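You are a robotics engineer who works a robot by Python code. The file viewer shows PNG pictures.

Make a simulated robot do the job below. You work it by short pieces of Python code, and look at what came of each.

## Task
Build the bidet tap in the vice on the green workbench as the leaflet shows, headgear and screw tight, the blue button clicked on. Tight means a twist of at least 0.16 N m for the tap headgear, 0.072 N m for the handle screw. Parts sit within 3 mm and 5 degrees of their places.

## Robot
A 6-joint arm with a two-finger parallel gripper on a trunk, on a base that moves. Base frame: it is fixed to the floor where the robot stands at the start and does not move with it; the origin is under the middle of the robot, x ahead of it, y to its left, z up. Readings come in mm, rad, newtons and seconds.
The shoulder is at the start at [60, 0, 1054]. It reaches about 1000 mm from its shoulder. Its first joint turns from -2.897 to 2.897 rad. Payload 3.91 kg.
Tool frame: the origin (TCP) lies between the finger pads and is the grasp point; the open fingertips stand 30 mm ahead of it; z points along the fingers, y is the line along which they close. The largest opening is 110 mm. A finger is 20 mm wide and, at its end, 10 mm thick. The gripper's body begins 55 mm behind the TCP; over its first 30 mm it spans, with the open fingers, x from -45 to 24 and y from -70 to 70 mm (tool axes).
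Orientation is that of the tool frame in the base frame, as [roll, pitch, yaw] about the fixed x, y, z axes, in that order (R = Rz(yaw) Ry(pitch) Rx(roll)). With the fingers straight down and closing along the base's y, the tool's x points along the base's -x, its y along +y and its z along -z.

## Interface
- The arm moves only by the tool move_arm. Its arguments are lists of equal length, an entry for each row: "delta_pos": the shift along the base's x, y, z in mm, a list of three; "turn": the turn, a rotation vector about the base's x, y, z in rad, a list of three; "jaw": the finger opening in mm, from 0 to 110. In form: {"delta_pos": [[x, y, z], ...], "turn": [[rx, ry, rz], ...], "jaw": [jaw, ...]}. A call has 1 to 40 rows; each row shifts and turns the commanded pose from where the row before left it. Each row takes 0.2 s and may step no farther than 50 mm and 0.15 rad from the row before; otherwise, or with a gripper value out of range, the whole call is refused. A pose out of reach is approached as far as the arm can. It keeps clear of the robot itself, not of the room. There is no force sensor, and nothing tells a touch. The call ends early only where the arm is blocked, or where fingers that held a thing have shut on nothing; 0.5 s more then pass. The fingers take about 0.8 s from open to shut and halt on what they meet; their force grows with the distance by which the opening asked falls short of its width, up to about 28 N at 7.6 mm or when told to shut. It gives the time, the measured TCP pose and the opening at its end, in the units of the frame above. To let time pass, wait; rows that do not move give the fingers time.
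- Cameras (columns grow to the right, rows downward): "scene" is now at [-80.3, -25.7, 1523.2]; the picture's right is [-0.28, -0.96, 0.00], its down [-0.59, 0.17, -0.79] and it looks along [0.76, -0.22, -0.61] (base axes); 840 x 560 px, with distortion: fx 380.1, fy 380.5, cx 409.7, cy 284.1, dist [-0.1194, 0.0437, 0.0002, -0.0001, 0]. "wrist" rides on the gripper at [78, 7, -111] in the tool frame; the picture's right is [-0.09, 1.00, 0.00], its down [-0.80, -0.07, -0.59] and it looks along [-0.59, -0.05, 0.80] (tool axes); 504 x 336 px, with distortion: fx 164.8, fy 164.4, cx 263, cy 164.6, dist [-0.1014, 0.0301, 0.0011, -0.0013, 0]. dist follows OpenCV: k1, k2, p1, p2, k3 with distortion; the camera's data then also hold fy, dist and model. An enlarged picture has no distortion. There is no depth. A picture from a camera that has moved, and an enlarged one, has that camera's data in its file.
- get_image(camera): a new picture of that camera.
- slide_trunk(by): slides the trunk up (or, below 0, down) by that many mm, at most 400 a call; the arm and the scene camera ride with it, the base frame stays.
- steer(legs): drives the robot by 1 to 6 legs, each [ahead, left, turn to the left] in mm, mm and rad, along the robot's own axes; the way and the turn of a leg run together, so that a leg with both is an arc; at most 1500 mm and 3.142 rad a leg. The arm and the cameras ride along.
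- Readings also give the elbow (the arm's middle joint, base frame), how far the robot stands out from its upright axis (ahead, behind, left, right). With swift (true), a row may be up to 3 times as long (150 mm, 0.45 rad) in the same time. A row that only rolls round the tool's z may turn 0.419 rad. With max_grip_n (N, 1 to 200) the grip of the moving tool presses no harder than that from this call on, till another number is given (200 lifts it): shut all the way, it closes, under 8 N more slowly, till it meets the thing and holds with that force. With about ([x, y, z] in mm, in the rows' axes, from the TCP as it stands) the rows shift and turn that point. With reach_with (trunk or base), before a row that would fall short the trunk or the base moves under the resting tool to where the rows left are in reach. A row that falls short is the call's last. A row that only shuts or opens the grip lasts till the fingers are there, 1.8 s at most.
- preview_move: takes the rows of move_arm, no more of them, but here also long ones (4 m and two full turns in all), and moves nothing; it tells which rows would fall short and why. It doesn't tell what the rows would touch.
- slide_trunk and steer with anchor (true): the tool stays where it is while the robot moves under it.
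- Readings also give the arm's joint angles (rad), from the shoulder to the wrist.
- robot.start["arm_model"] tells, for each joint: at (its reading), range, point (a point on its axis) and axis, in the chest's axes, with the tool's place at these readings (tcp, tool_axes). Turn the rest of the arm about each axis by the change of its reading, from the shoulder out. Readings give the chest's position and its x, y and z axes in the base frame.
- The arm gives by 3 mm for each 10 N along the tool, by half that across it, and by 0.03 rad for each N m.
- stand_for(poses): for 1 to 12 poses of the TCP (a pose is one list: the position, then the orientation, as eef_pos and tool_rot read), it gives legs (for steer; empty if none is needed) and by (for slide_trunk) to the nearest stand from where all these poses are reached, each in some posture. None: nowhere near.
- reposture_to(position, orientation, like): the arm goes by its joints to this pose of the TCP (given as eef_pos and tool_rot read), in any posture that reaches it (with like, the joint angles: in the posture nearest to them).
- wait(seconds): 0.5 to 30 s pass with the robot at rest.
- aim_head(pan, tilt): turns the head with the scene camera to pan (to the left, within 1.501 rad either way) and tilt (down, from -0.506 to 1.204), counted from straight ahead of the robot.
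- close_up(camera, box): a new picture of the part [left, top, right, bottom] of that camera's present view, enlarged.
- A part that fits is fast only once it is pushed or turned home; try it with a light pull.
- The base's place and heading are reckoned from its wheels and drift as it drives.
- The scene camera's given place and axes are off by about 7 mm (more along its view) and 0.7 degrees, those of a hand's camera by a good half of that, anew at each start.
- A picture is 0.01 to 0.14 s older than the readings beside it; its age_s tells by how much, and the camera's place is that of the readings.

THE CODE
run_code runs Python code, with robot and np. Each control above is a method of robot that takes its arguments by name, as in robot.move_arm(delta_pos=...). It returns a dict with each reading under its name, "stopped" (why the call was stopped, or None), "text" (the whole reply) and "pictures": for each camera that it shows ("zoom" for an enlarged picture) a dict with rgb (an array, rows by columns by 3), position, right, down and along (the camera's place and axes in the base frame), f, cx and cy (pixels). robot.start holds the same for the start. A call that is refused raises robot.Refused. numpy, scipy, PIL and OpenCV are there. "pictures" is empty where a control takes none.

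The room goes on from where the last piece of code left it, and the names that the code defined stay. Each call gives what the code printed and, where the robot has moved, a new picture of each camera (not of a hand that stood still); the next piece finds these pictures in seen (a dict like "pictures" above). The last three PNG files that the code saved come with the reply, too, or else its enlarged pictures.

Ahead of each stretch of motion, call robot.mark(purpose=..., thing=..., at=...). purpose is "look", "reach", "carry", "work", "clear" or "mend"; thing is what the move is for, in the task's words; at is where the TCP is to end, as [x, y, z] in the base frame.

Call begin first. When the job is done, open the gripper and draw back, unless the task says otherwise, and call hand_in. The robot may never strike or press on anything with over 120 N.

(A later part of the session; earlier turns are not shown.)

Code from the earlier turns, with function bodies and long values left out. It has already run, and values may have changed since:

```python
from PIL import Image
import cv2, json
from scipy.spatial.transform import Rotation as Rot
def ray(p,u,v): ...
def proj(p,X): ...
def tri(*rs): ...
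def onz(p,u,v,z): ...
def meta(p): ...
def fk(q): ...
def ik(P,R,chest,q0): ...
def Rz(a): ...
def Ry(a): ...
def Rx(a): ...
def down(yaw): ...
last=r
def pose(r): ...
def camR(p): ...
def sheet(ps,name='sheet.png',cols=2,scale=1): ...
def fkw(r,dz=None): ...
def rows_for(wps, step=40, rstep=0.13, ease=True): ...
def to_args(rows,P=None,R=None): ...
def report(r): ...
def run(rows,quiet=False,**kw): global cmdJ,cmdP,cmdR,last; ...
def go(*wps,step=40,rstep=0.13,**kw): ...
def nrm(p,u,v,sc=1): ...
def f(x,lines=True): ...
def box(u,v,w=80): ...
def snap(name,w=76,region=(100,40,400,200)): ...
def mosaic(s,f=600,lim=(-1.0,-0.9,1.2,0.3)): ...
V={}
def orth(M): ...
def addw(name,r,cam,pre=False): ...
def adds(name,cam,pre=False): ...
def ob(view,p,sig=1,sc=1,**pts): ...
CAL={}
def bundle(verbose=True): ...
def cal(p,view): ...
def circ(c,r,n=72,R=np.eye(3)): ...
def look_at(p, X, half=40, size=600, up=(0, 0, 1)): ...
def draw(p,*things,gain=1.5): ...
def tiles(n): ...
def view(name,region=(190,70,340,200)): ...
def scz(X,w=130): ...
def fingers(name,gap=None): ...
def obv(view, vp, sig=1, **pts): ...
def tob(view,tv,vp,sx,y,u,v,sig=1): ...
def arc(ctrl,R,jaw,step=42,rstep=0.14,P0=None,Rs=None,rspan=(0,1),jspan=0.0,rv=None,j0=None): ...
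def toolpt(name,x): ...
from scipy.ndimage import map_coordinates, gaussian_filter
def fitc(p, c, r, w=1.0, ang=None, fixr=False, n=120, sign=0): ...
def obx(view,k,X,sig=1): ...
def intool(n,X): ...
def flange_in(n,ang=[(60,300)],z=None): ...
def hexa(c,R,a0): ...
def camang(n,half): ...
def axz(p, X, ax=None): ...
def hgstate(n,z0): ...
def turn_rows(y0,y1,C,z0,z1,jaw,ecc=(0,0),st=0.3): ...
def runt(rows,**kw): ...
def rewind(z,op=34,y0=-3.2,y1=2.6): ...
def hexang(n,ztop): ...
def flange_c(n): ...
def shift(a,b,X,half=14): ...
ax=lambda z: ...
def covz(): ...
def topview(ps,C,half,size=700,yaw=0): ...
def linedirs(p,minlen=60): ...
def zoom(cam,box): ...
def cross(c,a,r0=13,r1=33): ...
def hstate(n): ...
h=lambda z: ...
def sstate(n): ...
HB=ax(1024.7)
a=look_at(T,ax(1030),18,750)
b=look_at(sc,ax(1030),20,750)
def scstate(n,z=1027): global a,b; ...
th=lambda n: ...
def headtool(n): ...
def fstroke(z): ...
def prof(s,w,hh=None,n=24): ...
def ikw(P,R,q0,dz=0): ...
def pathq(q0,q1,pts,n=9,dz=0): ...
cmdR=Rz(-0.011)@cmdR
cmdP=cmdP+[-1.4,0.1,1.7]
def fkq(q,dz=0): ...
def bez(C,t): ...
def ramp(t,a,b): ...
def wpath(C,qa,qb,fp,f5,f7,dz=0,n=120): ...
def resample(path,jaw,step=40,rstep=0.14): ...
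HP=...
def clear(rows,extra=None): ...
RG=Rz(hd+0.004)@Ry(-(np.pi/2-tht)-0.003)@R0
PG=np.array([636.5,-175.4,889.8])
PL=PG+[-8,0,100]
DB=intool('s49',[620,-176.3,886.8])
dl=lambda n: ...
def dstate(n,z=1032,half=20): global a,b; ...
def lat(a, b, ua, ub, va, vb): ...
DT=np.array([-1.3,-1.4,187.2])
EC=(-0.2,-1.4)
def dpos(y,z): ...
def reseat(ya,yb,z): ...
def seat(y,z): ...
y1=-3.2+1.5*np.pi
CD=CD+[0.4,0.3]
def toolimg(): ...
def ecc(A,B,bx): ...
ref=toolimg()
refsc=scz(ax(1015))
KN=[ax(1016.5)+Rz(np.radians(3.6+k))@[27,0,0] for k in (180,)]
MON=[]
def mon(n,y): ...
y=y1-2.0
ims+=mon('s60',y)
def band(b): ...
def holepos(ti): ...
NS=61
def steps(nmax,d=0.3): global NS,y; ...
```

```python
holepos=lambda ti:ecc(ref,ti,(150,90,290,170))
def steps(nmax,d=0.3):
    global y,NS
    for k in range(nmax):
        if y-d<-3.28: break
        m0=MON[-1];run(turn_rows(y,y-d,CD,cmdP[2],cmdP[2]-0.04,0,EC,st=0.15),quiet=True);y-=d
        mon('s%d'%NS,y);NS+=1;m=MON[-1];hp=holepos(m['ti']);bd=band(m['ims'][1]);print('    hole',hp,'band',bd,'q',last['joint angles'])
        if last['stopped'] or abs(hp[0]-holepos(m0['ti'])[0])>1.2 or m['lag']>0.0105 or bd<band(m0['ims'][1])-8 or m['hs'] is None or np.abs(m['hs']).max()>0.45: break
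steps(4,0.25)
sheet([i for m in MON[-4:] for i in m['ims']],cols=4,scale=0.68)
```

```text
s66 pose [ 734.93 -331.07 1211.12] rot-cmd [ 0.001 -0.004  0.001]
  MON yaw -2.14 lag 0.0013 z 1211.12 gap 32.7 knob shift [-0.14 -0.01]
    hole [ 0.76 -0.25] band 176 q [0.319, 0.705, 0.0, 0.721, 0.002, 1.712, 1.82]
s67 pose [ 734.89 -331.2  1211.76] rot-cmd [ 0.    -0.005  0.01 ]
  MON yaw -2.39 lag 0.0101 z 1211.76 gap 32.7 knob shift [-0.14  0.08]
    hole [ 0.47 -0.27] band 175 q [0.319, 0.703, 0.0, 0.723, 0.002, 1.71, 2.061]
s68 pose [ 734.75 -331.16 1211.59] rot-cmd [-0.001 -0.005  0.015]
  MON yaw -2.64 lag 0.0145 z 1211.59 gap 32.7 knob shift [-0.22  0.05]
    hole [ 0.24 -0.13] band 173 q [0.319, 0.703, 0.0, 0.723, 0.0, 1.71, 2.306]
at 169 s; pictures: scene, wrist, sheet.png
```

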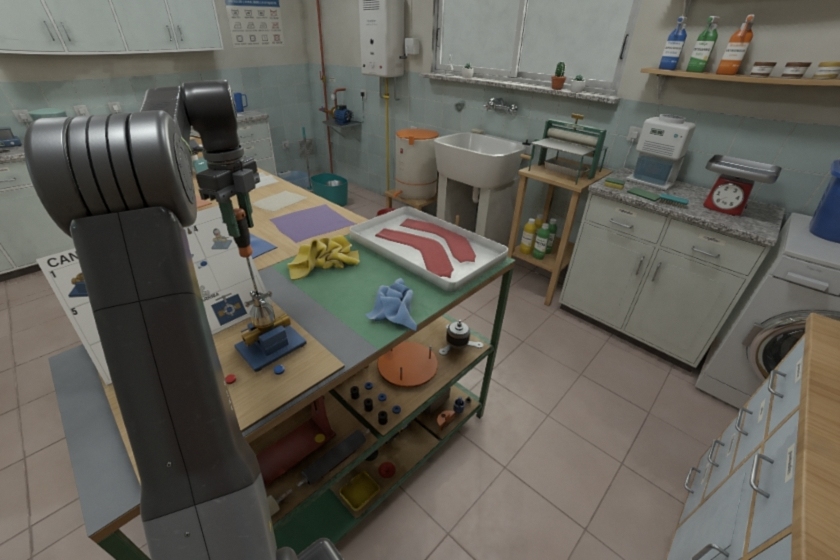

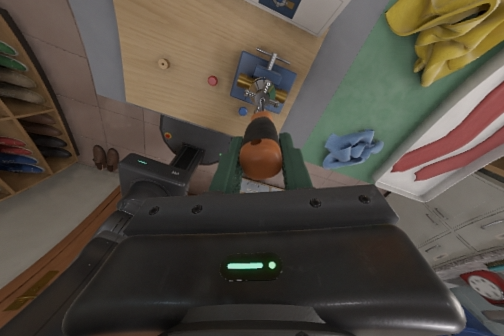

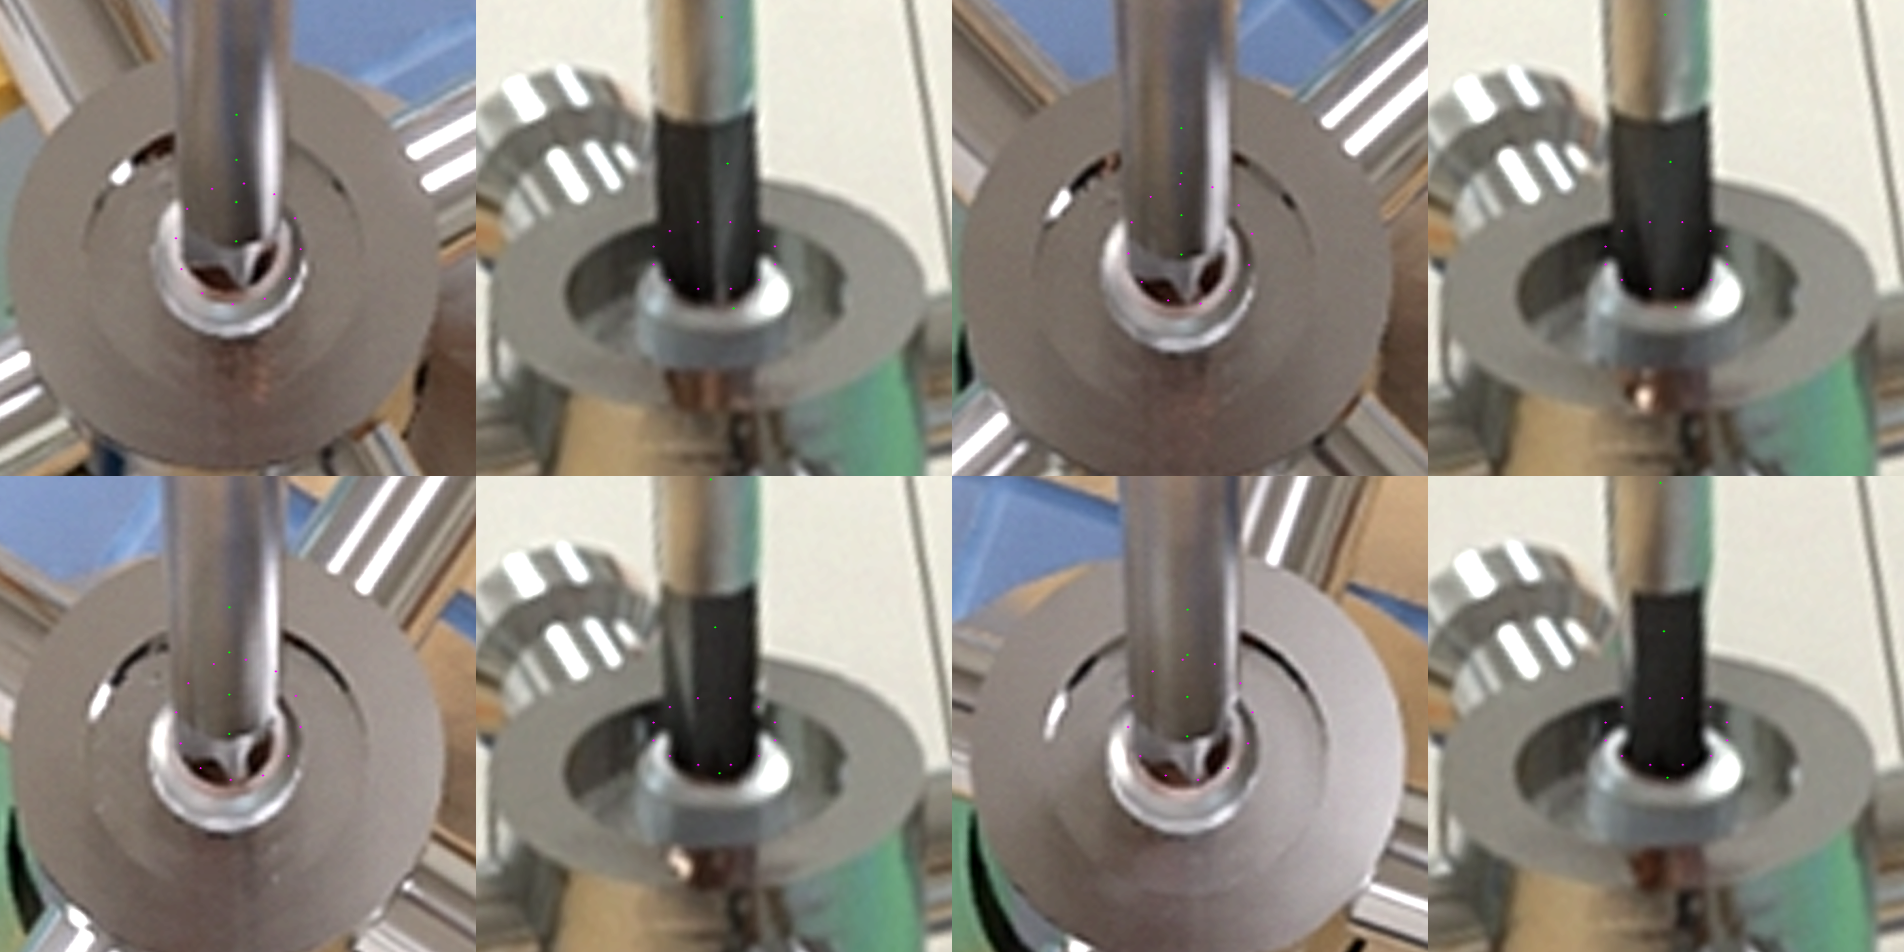

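```python
steps(1,0.17)
sheet([i for m in MON[-2:] for i in m['ims']])
```

```text
s69 pose [ 734.4  -331.54 1211.77] rot-cmd [-0.002 -0.006  0.013]
  MON yaw -2.81 lag 0.0125 z 1211.77 gap 32.7 knob shift [-0.25  0.13]
    hole [ 0.21 -0.17] band 173 q [0.319, 0.702, 0.0, 0.724, 0.0, 1.709, 2.478]
at 169 s; pictures: scene, wrist, sheet.png
```

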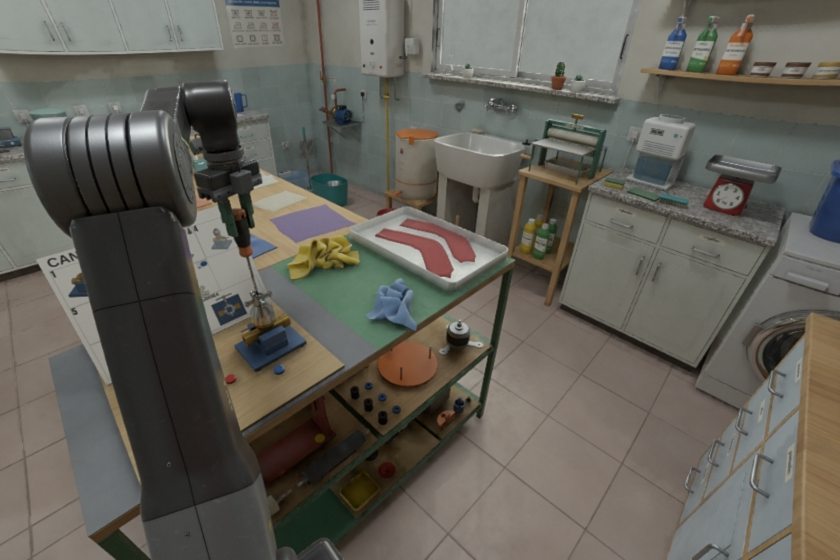

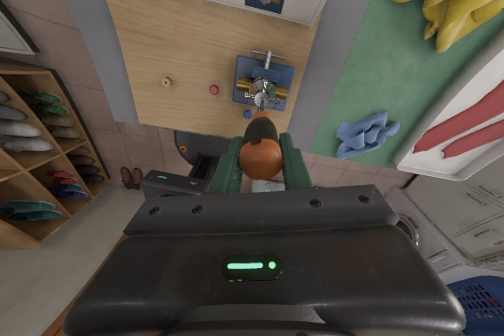

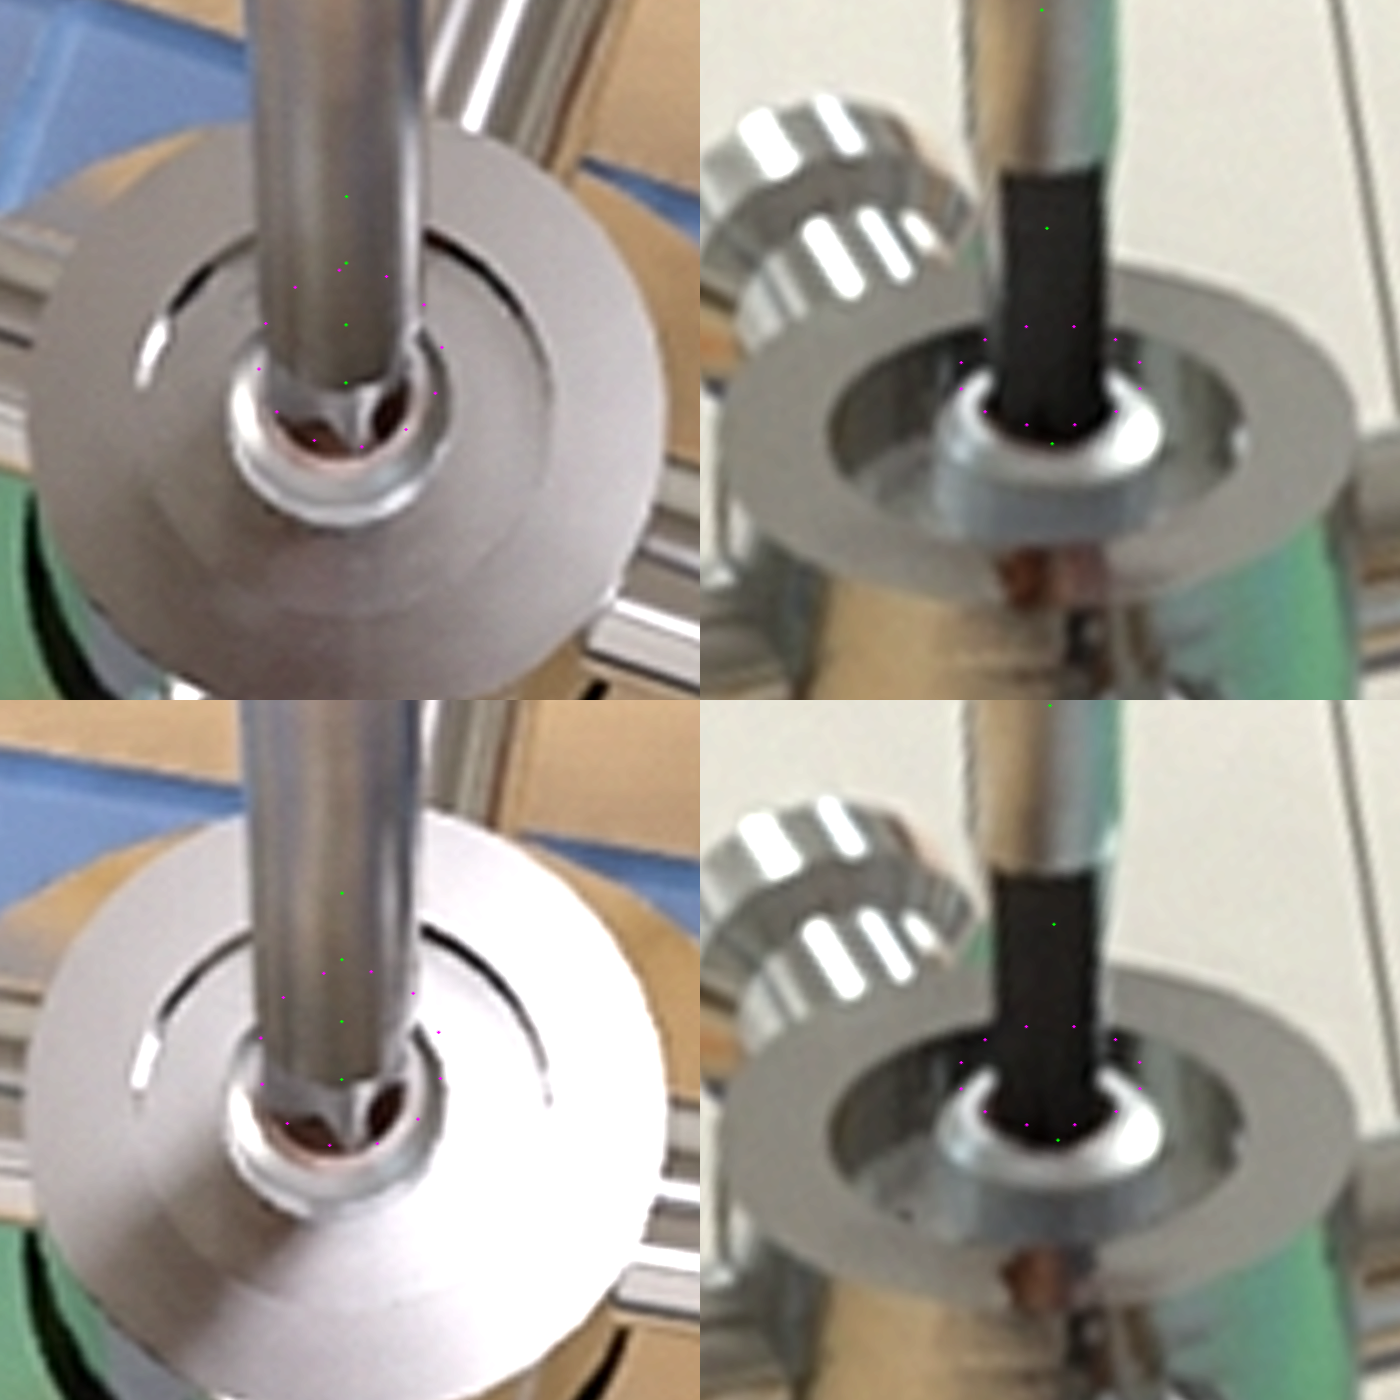

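```python
zs=cmdP[2]
r=run([(dpos(y,z),down(y),0) for z in (1209,1215,1224)])
ims=dstate('s70',1027,12)
def slots(a_,z=1026.2): return np.concatenate([circ(ax(z),r_,4,Rz(np.radians(a_))) for r_ in (4.2,5,5.8)])
bh=(np.degrees(y)+8)%90;print('bit heading',bh)
sheet([draw(a,slots(bh),gain=1.3),draw(b,slots(bh),gain=1.6),draw(topview(tiles('s70'),ax(1026.2),8,700),slots(bh),gain=1.3),draw(topview(scz(ax(1026)),ax(1026.2),8,700),slots(bh),gain=1.6)])
```

```text
t 170.2 stop None | cmd [ 734.7 -331.5 1224. ] read-cmd [1.1 0.3 2.4] fk-cmd [-1.2  0.2  4.1] rot fk-cmd [-0.002 -0.006  0.006] rot read-cmd [ 0.    -0.003  0.004] gap 32.7 q [0.319, 0.703, 0.0, 0.679, 0.0, 1.754, 2.485] trunk 71.0
s70 pose [ 734.54 -331.15 1227.35] rot-cmd [-0.001 -0.005  0.005]
bit heading 27.135738061620913
at 170 s; pictures: scene, wrist, sheet.png
```

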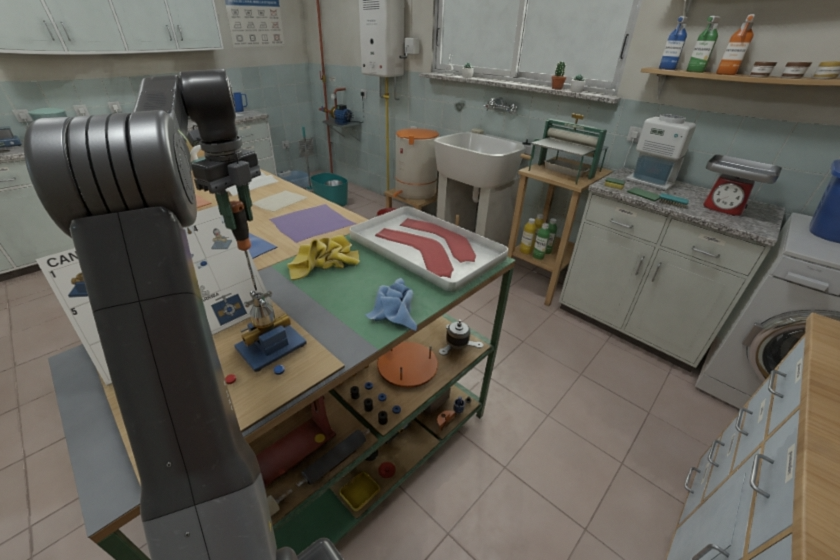

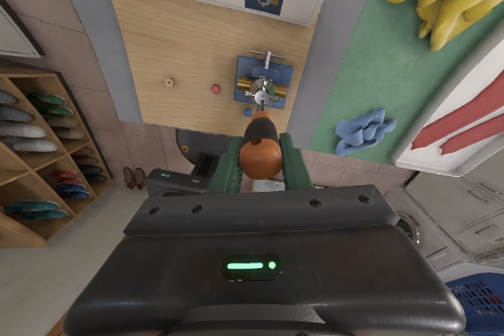

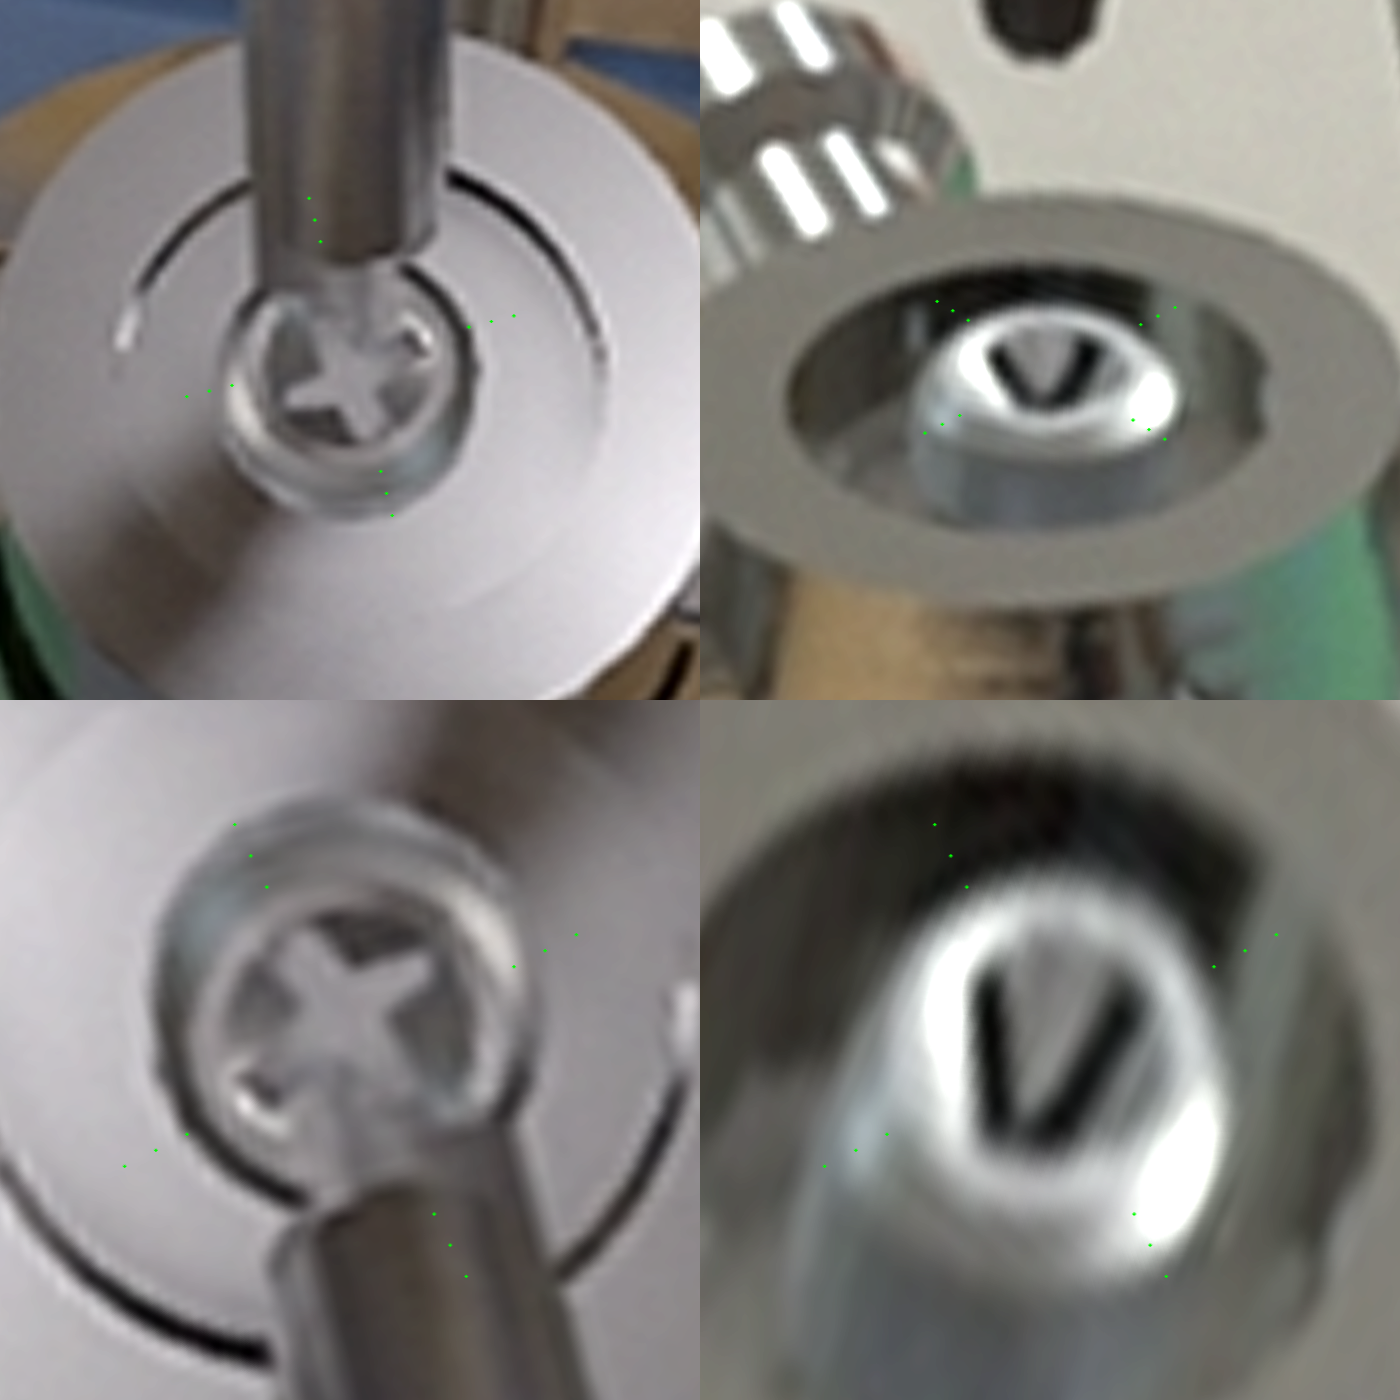

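```python
yn=y+np.pi+0.05
r=run(turn_rows(y,yn,CD,1224,1216.5,0,EC,st=0.32));y=yn
ims=dstate('s71',1029,14);sheet(ims)
```

```text
t 172.7 stop None | cmd [ 733.4 -329.  1216.5] read-cmd [ 0.8 -0.3  1.7] fk-cmd [-0.9 -0.4  2.9] rot fk-cmd [-0.001  0.004  0.002] rot read-cmd [0.001 0.006 0.005] gap 32.7 q [0.316, 0.702, 0.0, 0.705, -0.002, 1.738, -0.7] trunk 71.0
s71 pose [ 733.35 -329.42 1219.07] rot-cmd [-0.     0.004  0.003]
at 173 s; pictures: scene, wrist, sheet.png
```

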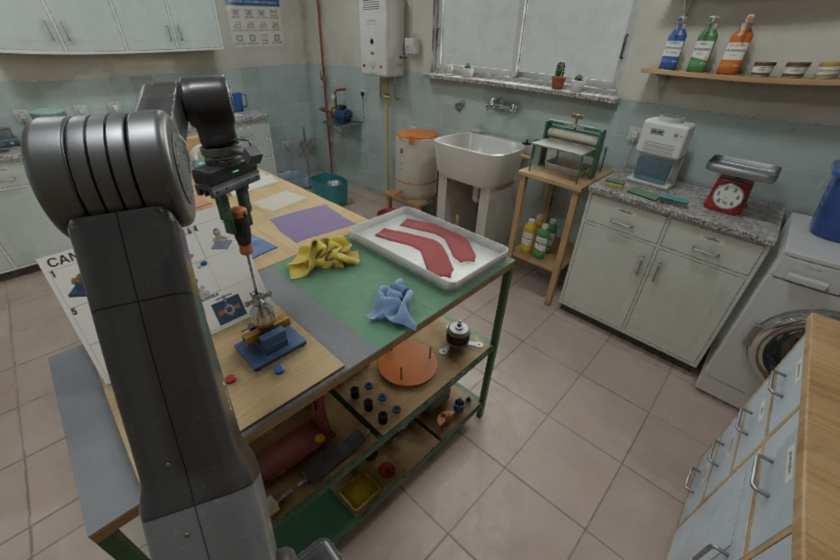

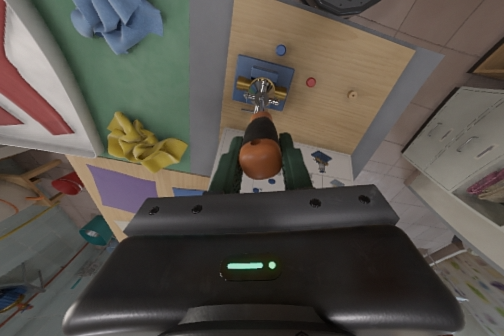

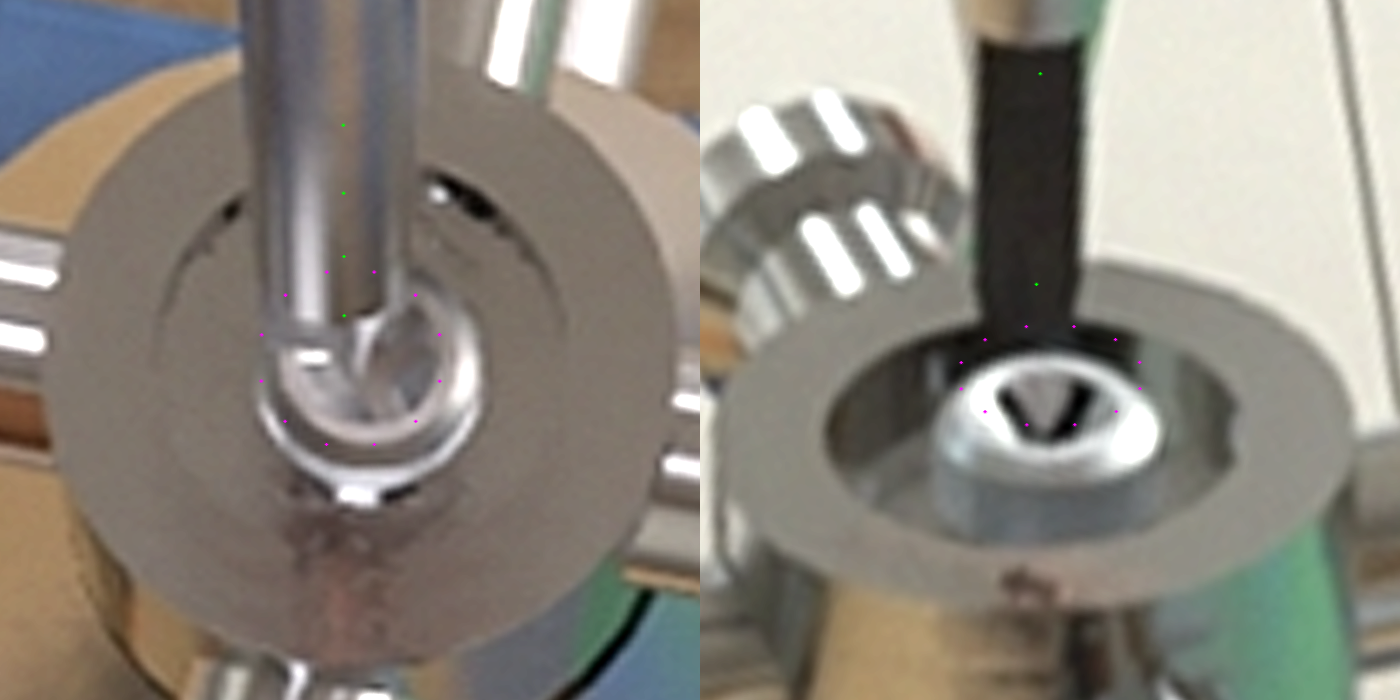

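```python
CD=CD+[0.3,-0.9]
r=run([(dpos(y,z),down(y),0) for z in (1214,1211,1208.5,1206,1203.5)])
mon('s72',y);NS=73;print(holepos(MON[-1]['ti']),band(MON[-1]['ims'][1]))
def steps(nmax,d=0.3,lim=0.017):
    global y,NS
    for k in range(nmax):
        if y-d<-3.28: break
        m0=MON[-1];run(turn_rows(y,y-d,CD,cmdP[2],cmdP[2]-0.02,0,EC,st=0.1),quiet=True);y-=d
        mon('s%d'%NS,y);NS+=1;m=MON[-1];hp=holepos(m['ti']);bd=band(m['ims'][1]);print('    hole',hp,'band',bd,'q',last['joint angles'])
        if last['stopped'] or abs(hp[0]-holepos(m0['ti'])[0])>1.2 or m['lag']>lim or bd<band(m0['ims'][1])-8 or m['hs'] is None or np.abs(m['hs']).max()>0.6: break
steps(3,0.2)
sheet([i for m in MON[-4:] for i in m['ims']],cols=4,scale=0.68)
```

```text
t 174.0 stop None | cmd [ 733.7 -329.9 1203.5] read-cmd [ 1.2 -0.4  7.3] fk-cmd [-0.4 -0.6  8.2] rot fk-cmd [0.001 0.003 0.002] rot read-cmd [0.001 0.004 0.004] gap 32.7 q [0.318, 0.705, 0.0, 0.721, 0.0, 1.719, -0.702] trunk 71.0
s72 pose [ 733.79 -330.37 1211.41] rot-cmd [0.001 0.003 0.002]
  MON yaw 0.38 lag 0.0024 z 1211.41 gap 32.7 knob shift [-0.19  0.2 ]
[-0.61  0.26] 190
s73 pose [ 734.36 -329.94 1211.52] rot-cmd [-0.001  0.002  0.015]
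  MON yaw 0.18 lag 0.0145 z 1211.52 gap 32.7 knob shift [-0.27  0.16]
    hole [0.02 0.28] band 187 q [0.316, 0.705, 0.0, 0.721, -0.002, 1.717, -0.513]
s74 pose [ 733.86 -329.75 1211.83] rot-cmd [-0.002  0.002  0.013]
  MON yaw -0.02 lag 0.0126 z 1211.83 gap 32.7 knob shift [-0.34  0.38]
    hole [0.71 0.18] band 187 q [0.316, 0.703, 0.0, 0.723, -0.003, 1.717, -0.311]
s75 pose [ 734.51 -329.05 1211.97] rot-cmd [-0.003  0.001  0.021]
  MON yaw -0.22 lag 0.0206 z 1211.97 gap 32.7 knob shift [-0.29  0.62]
    hole [1.13 0.11] band 188 q [0.314, 0.703, 0.0, 0.723, -0.003, 1.716, -0.117]
at 176 s; pictures: scene, wrist, sheet.png
```

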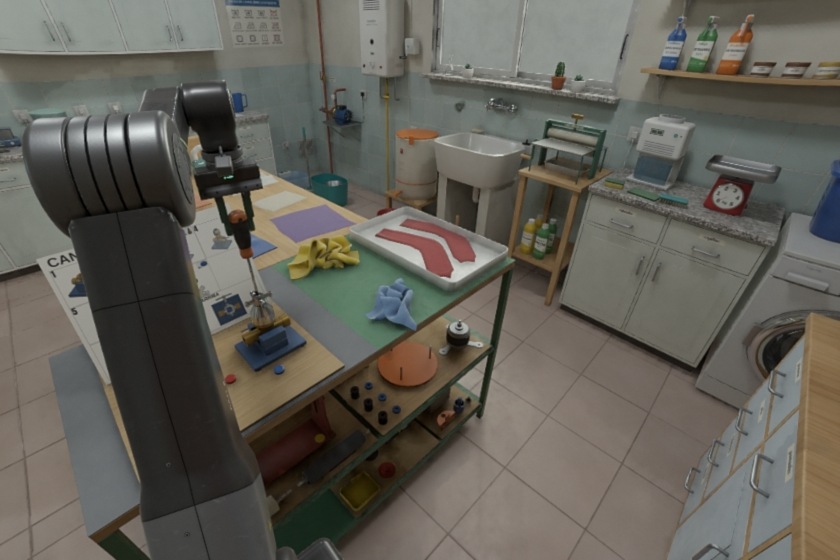

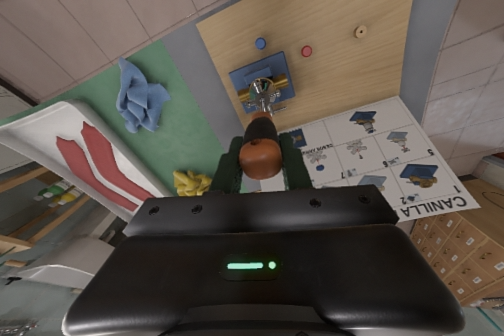

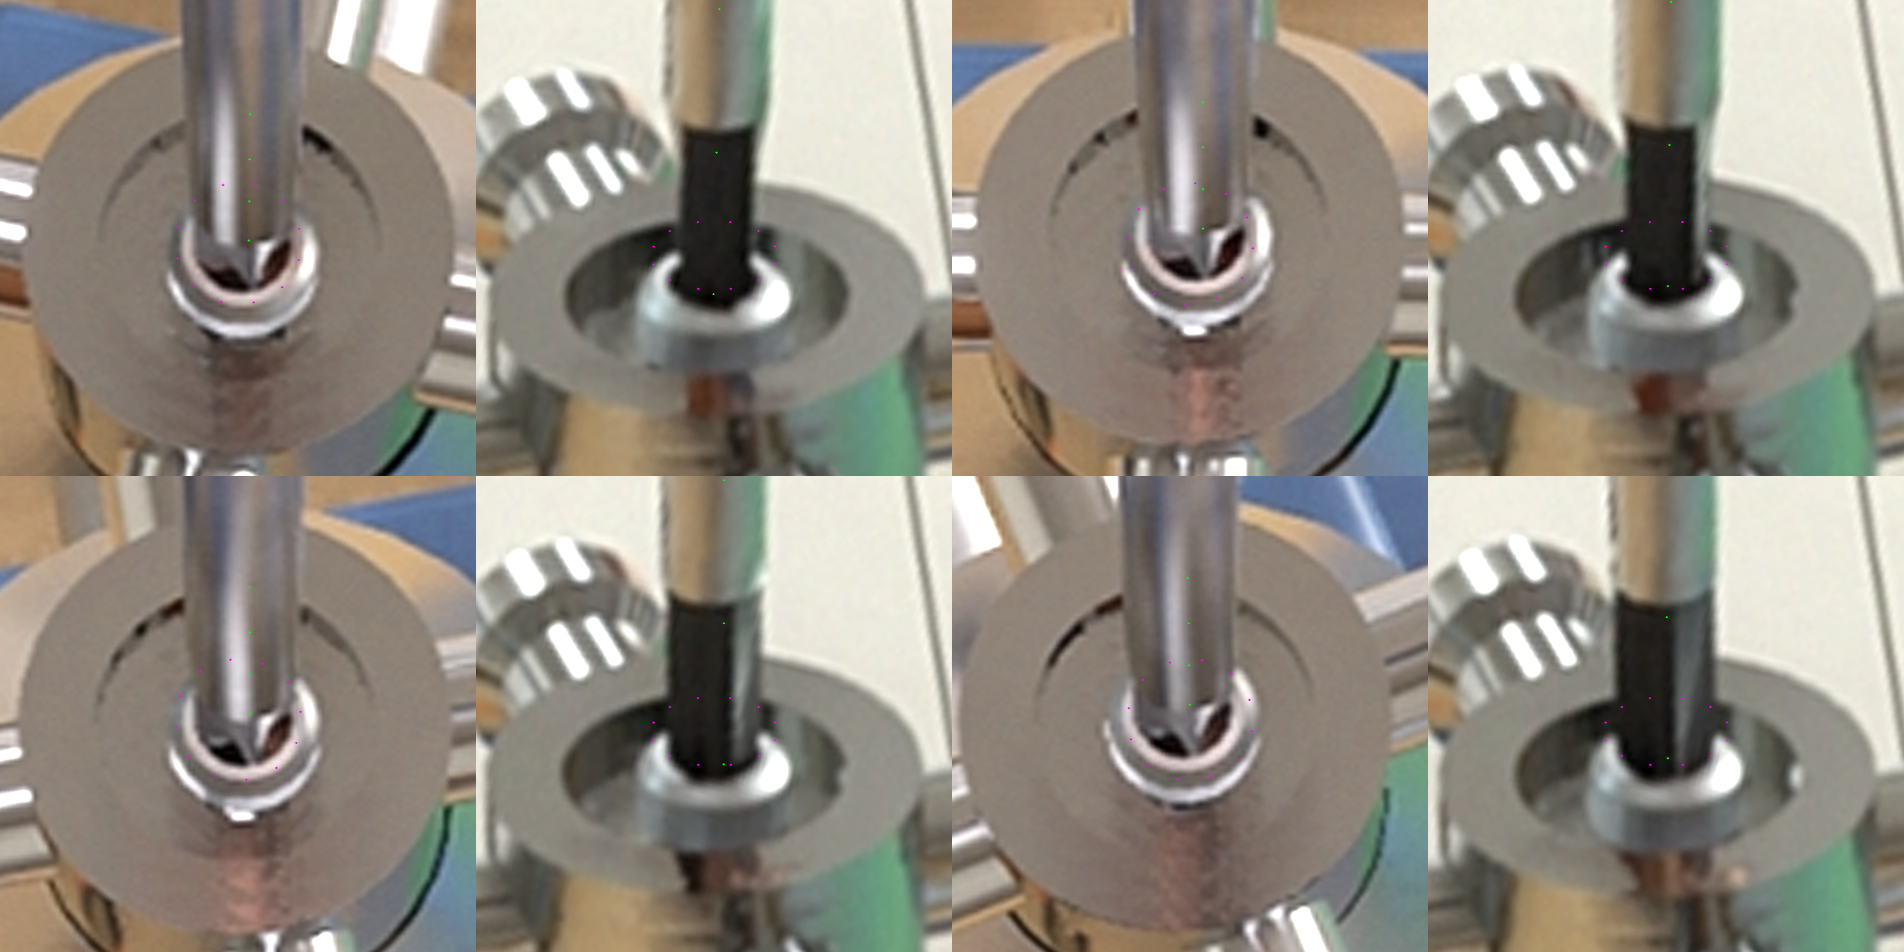

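```python
robot.mark(purpose='carry',thing='screwdriver',at=[float(x) for x in PG])
r=run([(dpos(y,z),down(y),0) for z in (1209,1216,1228)])
ims=dstate('s76',1027,12);bh=(np.degrees(y)+8)%90
T=view('s76',(190,60,340,200))
sheet([draw(topview(T,ax(1026.2),8,600),slots(bh),gain=1.3),draw(topview(T,ax(1016.5),60,600),cross(ax(1016.5),np.radians(3.6))),draw(look_at(scz(ax(1010)),ax(1010),40,600),cross(ax(1016.5),np.radians(3.6)),circ(HB,13,24))],cols=3)
qa=ikw(PL,RG,[0.172,0.874,0,2.277,-0.228,-1.487,0]);qb=ikw(cmdP,cmdR,last['joint angles'])
path=wpath([PL,[625,-180,1130],[680,-270,1275],cmdP.copy()],qa,qb,lambda t:ramp(t,0.0,0.88),lambda t:qa[4]*(1-ramp(t,0,0.3)),lambda t:ramp(t,0.1,0.95))[::-1]
rows,Q=resample(path,0,step=36,rstep=0.12);rows[-1]=(PL,RG,0)
cl=clear(rows,np.array([DT,[2,0,130]]));print(len(rows),cl)
rows+=[(PG+[-5,0,70],RG,0),(PG+[-3,0,42],RG,0),(PG+[-1,0,20],RG,0),(PG+[0,0,9],RG,0),(PG+[0,0,3.5],RG,0),(PG+[0,0,0],RG,0)]
pv=robot.preview_move(**to_args(rows))['text'];print(pv)
```

```text
t 177.8 stop None | cmd [ 734.5 -329.7 1228. ] read-cmd [-0.2 -0.8  1.5] fk-cmd [-2.4 -0.8  3.4] rot fk-cmd [-0.     0.005  0.005] rot read-cmd [0.001 0.008 0.005] gap 32.7 q [0.318, 0.705, 0.0, 0.667, -0.002, 1.775, -0.105] trunk 71.0
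s76 pose [ 733.07 -330.46 1230.81] rot-cmd [0.    0.006 0.005]
s76 pose [ 733.07 -330.46 1230.81] rot-cmd [0.    0.006 0.005]
14 [[20, 99, 216, 179], [20, 99, 205, 179], [18, 97, 194, 177], [22, 93, 182, 173], [32, 88, 170, 168], [45, 82, 157, 162], [59, 75, 145, 155], [74, 70, 134, 148], [82, 68, 123, 140], [91, 69, 114, 132], [98, 74, 105, 125], [100, 78, 97, 109], [103, 71, 91, 69], [105, 57, 86, 29]]
every row is in reach
at 178 s; pictures: scene, wrist, sheet.png
```

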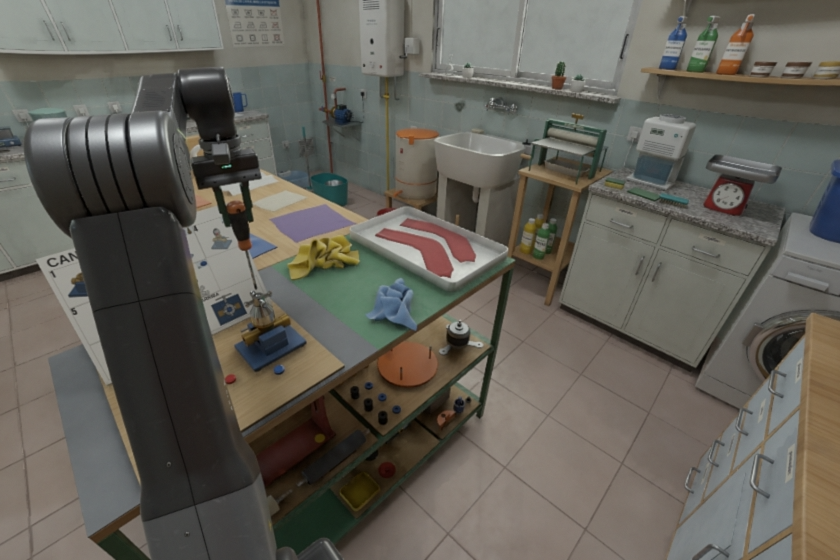

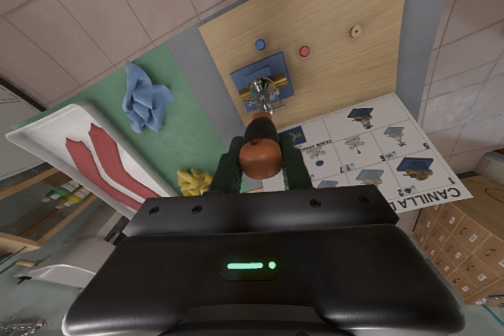

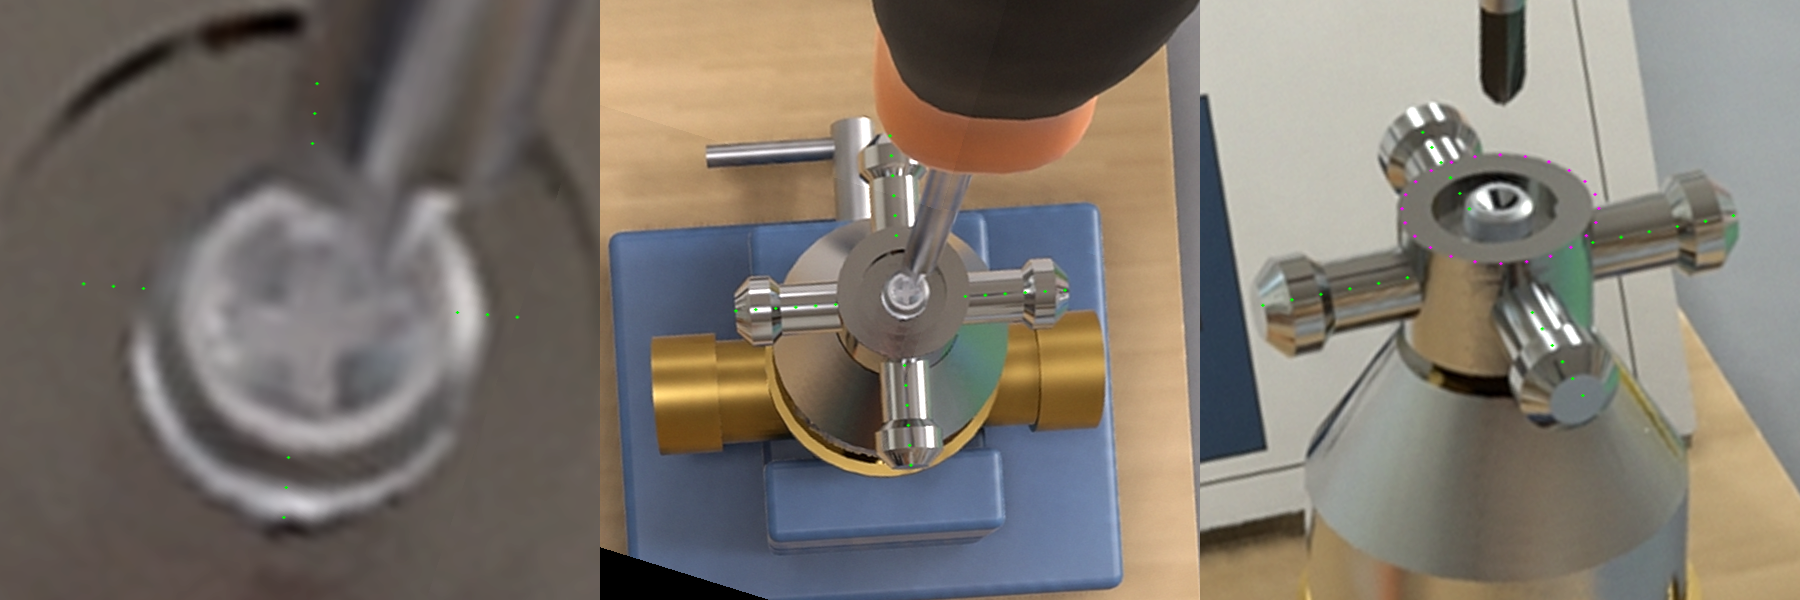

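```python
r=run(rows[:-1])
T=view('s77',(220,75,300,190));print('tip z',toolpt('s77',DT),'butt',toolpt('s77',DB),'then',toolpt('s49',DT),toolpt('s49',DB))
dz=min(toolpt('s77',DT)[2]-872.6,toolpt('s77',[4,0,30])[2]-toolpt('s49',[4,0,30])[2]+0.2);print(dz)
assert 1<dz<7 and not r['stopped']
p=cmdP+[0,0,-dz]
r=go((p,RG,0,2.5))
sc=scz([660,-176,890]);sheet([draw(look_at(sc,[650,-176,890],80,700))],cols=1)
```

```text
t 182.6 stop None | cmd [ 636.5 -175.4  893.3] read-cmd [ 1.  -0.1  1. ] fk-cmd [-1.2 -0.3  2.7] rot fk-cmd [-0.007  0.006 -0.002] rot read-cmd [-0.007  0.008 -0.003] gap 32.0 q [0.166, 1.194, 0.0, 2.175, -0.22, -1.693, -0.056] trunk 71.0
s77 pose [ 635.89 -175.55  895.33] rot-cmd [-0.007  0.007 -0.002]
tip z [ 822.073 -166.616  877.936] butt [ 619.589 -176.741  891.1  ] then [ 822.498 -165.653  874.274] [ 620.  -176.3  886.8]
4.351271944057726
t 183.3 stop None | cmd [ 636.5 -175.4  888.9] read-cmd [ 1.5 -0.2  2.6] fk-cmd [-0.5 -0.4  4. ] rot fk-cmd [-0.006  0.006 -0.002] rot read-cmd [-0.006  0.005 -0.002] gap 32.0 q [0.166, 1.203, 0.0, 2.169, -0.22, -1.696, -0.056] trunk 71.0
at 183 s; pictures: scene, wrist, sheet.png
```

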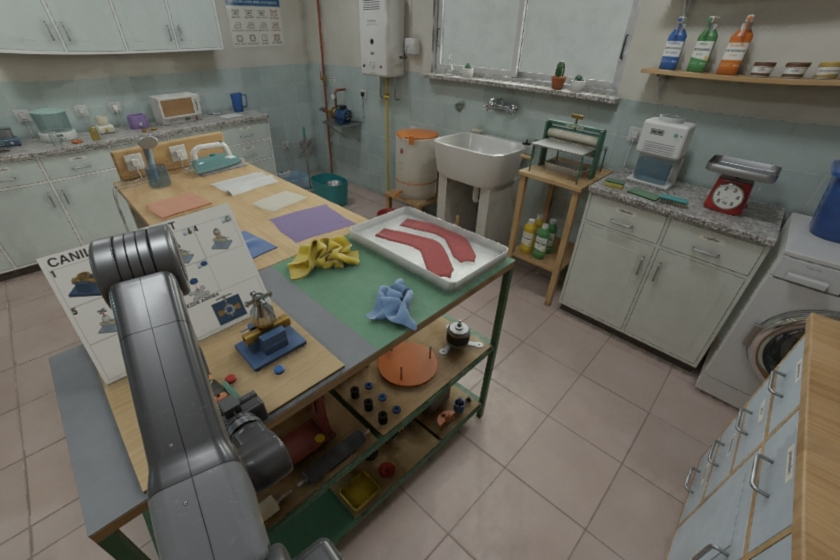

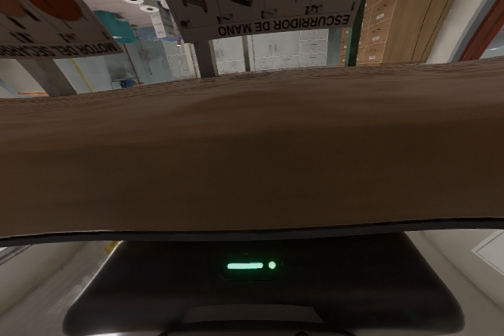

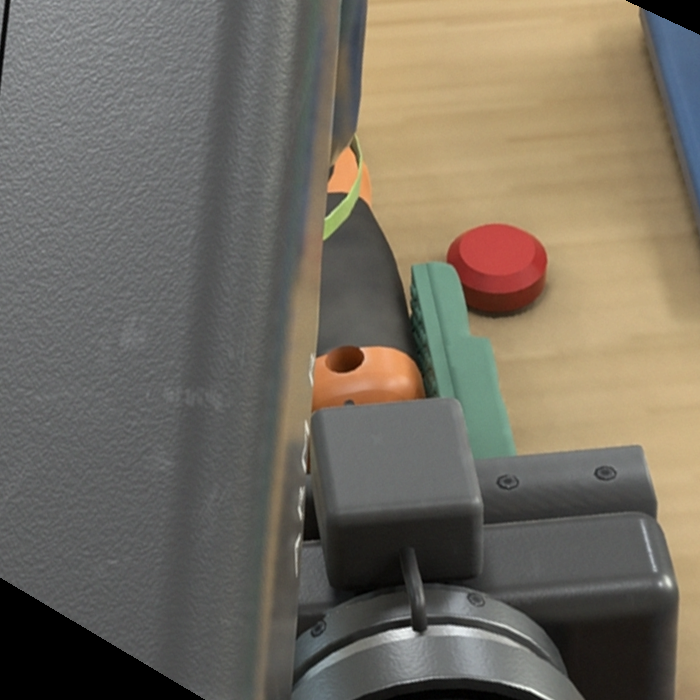

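```python
Bb=CAL['pts']['blue'].copy();yb=0.35
pr=cmdP.copy();P1=np.array([620,-176.,965]);R1=Ry(0.1)@RG
rows0=[(pr,RG,52),(pr+[-3,0,12],RG,52),(pr+[-9,0,40],Ry(0.03)@RG,52),(P1,R1,52)]
PB=np.array([647.5,-310.5,930.])
qa=ikw(P1,R1,last['joint angles']);qb=ikw(PB,down(yb),[0.33,0.75,0,1.5,0,0.9,-0.68]);print(qa,qb)
path=wpath([P1,[605,-190,1020],[605,-300,990],PB],qa,qb,lambda t:ramp(t,0.0,0.92),lambda t:qa[4]*(1-ramp(t,0,0.4)),lambda t:ramp(t,0.1,0.9))
rows,Q=resample(path,42);rows[-1]=(PB,down(yb),42);print(Q[:,[4,5,6]].round(2).tolist())
HP=np.r_[HP,[[-45,17,-102],[-45,-17,-102],[-24,-57,-102],[-24,-40,-55],[-24,-40,-102]]]
cl=clear(rows);print(cl)
assert min(c[0] for c in cl)>5 and min(c[3] for c in cl)>15
pv=robot.preview_move(**to_args(rows0+rows))['text'];print(pv);assert 'every row' in pv
robot.mark(purpose='clear',thing='screwdriver',at=[float(x) for x in P1])
r=run(rows0)
robot.mark(purpose='reach',thing='blue button',at=[648,-311,903])
r=run(rows)
T=view('s78',(150,40,440,200));sc=scz(Bb+[0,0,20],170)
h=lambda z:np.array([Bb[0],Bb[1],z])
q=look_at(T,Bb,16,500);c,r_,e,E=fitc(q,Bb,9,1.6);print(c,r_,e,intool('s78',c))
th=lambda n:(fingers(n),np.r_[circ(Bb,9,16),circ(h(877.3),12,24),circ(h(872),12,24)])
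sheet([draw(look_at(T,Bb,32,600),*th('s78')),draw(look_at(sc,Bb+[0,0,40],110,600),*th('s78')),draw(look_at(tiles('s48'),CAL['pts']['red']-[0,0,5],16,600),np.concatenate([circ([*CAL['pts']['red'][:2],z],r_,24) for z,r_ in ((880.3,9),(877.3,12),(872,12),(870,8))]),gain=2.5)],cols=3)
```

```text
[ 0.178  0.894  0.     2.289 -0.233 -1.418 -0.004] [ 0.333  0.773  0.     1.464 -0.     0.904 -0.681]
[[-0.19, -1.16, -0.0], [-0.14, -0.91, -0.05], [-0.1, -0.67, -0.11], [-0.05, -0.42, -0.18], [-0.0, -0.19, -0.25], [0.0, 0.01, -0.32], [0.0, 0.2, -0.39], [0.0, 0.37, -0.46], [0.0, 0.53, -0.52], [0.0, 0.69, -0.59], [0.0, 0.83, -0.66], [-0.0, 0.9, -0.68]]
[[106, 55, 252, 44], [101, 53, 256, 67], [95, 51, 258, 89], [88, 47, 261, 91], [80, 42, 263, 89], [72, 36, 265, 85], [65, 26, 266, 79], [58, 14, 264, 73], [52, 2, 258, 65], [42, 0, 249, 57], [27, 0, 240, 49], [7, 0, 219, 30]]
every row is in reach
t 185.0 stop None | cmd [ 620. -176.  965.] read-cmd [ 0.3 -1.9  1. ] fk-cmd [-0.8 -1.1  3.3] rot fk-cmd [-0.005  0.001 -0.003] rot read-cmd [-0.005  0.004 -0.002] gap 52.1 q [0.18, 0.881, 0.0, 2.292, -0.232, -1.407, -0.007] trunk 71.0
t 187.8 stop None | cmd [ 647.5 -310.5  930. ] read-cmd [-1.4 -0.5  1.5] fk-cmd [-1.8  0.   2.6] rot fk-cmd [-0.003  0.007  0.005] rot read-cmd [-0.004  0.008  0.005] gap 42.1 q [0.332, 0.768, 0.0, 1.466, -0.007, 0.913, -0.681] trunk 71.0
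s78 pose [ 646.24 -310.82  932.32] rot-cmd [-0.003  0.007  0.005]
[ 648.782 -310.521  880.27 ] 9.582381340827633 0.191110846995311 [-2.876 -0.582 52.027]
at 188 s; pictures: scene, wrist, sheet.png
```

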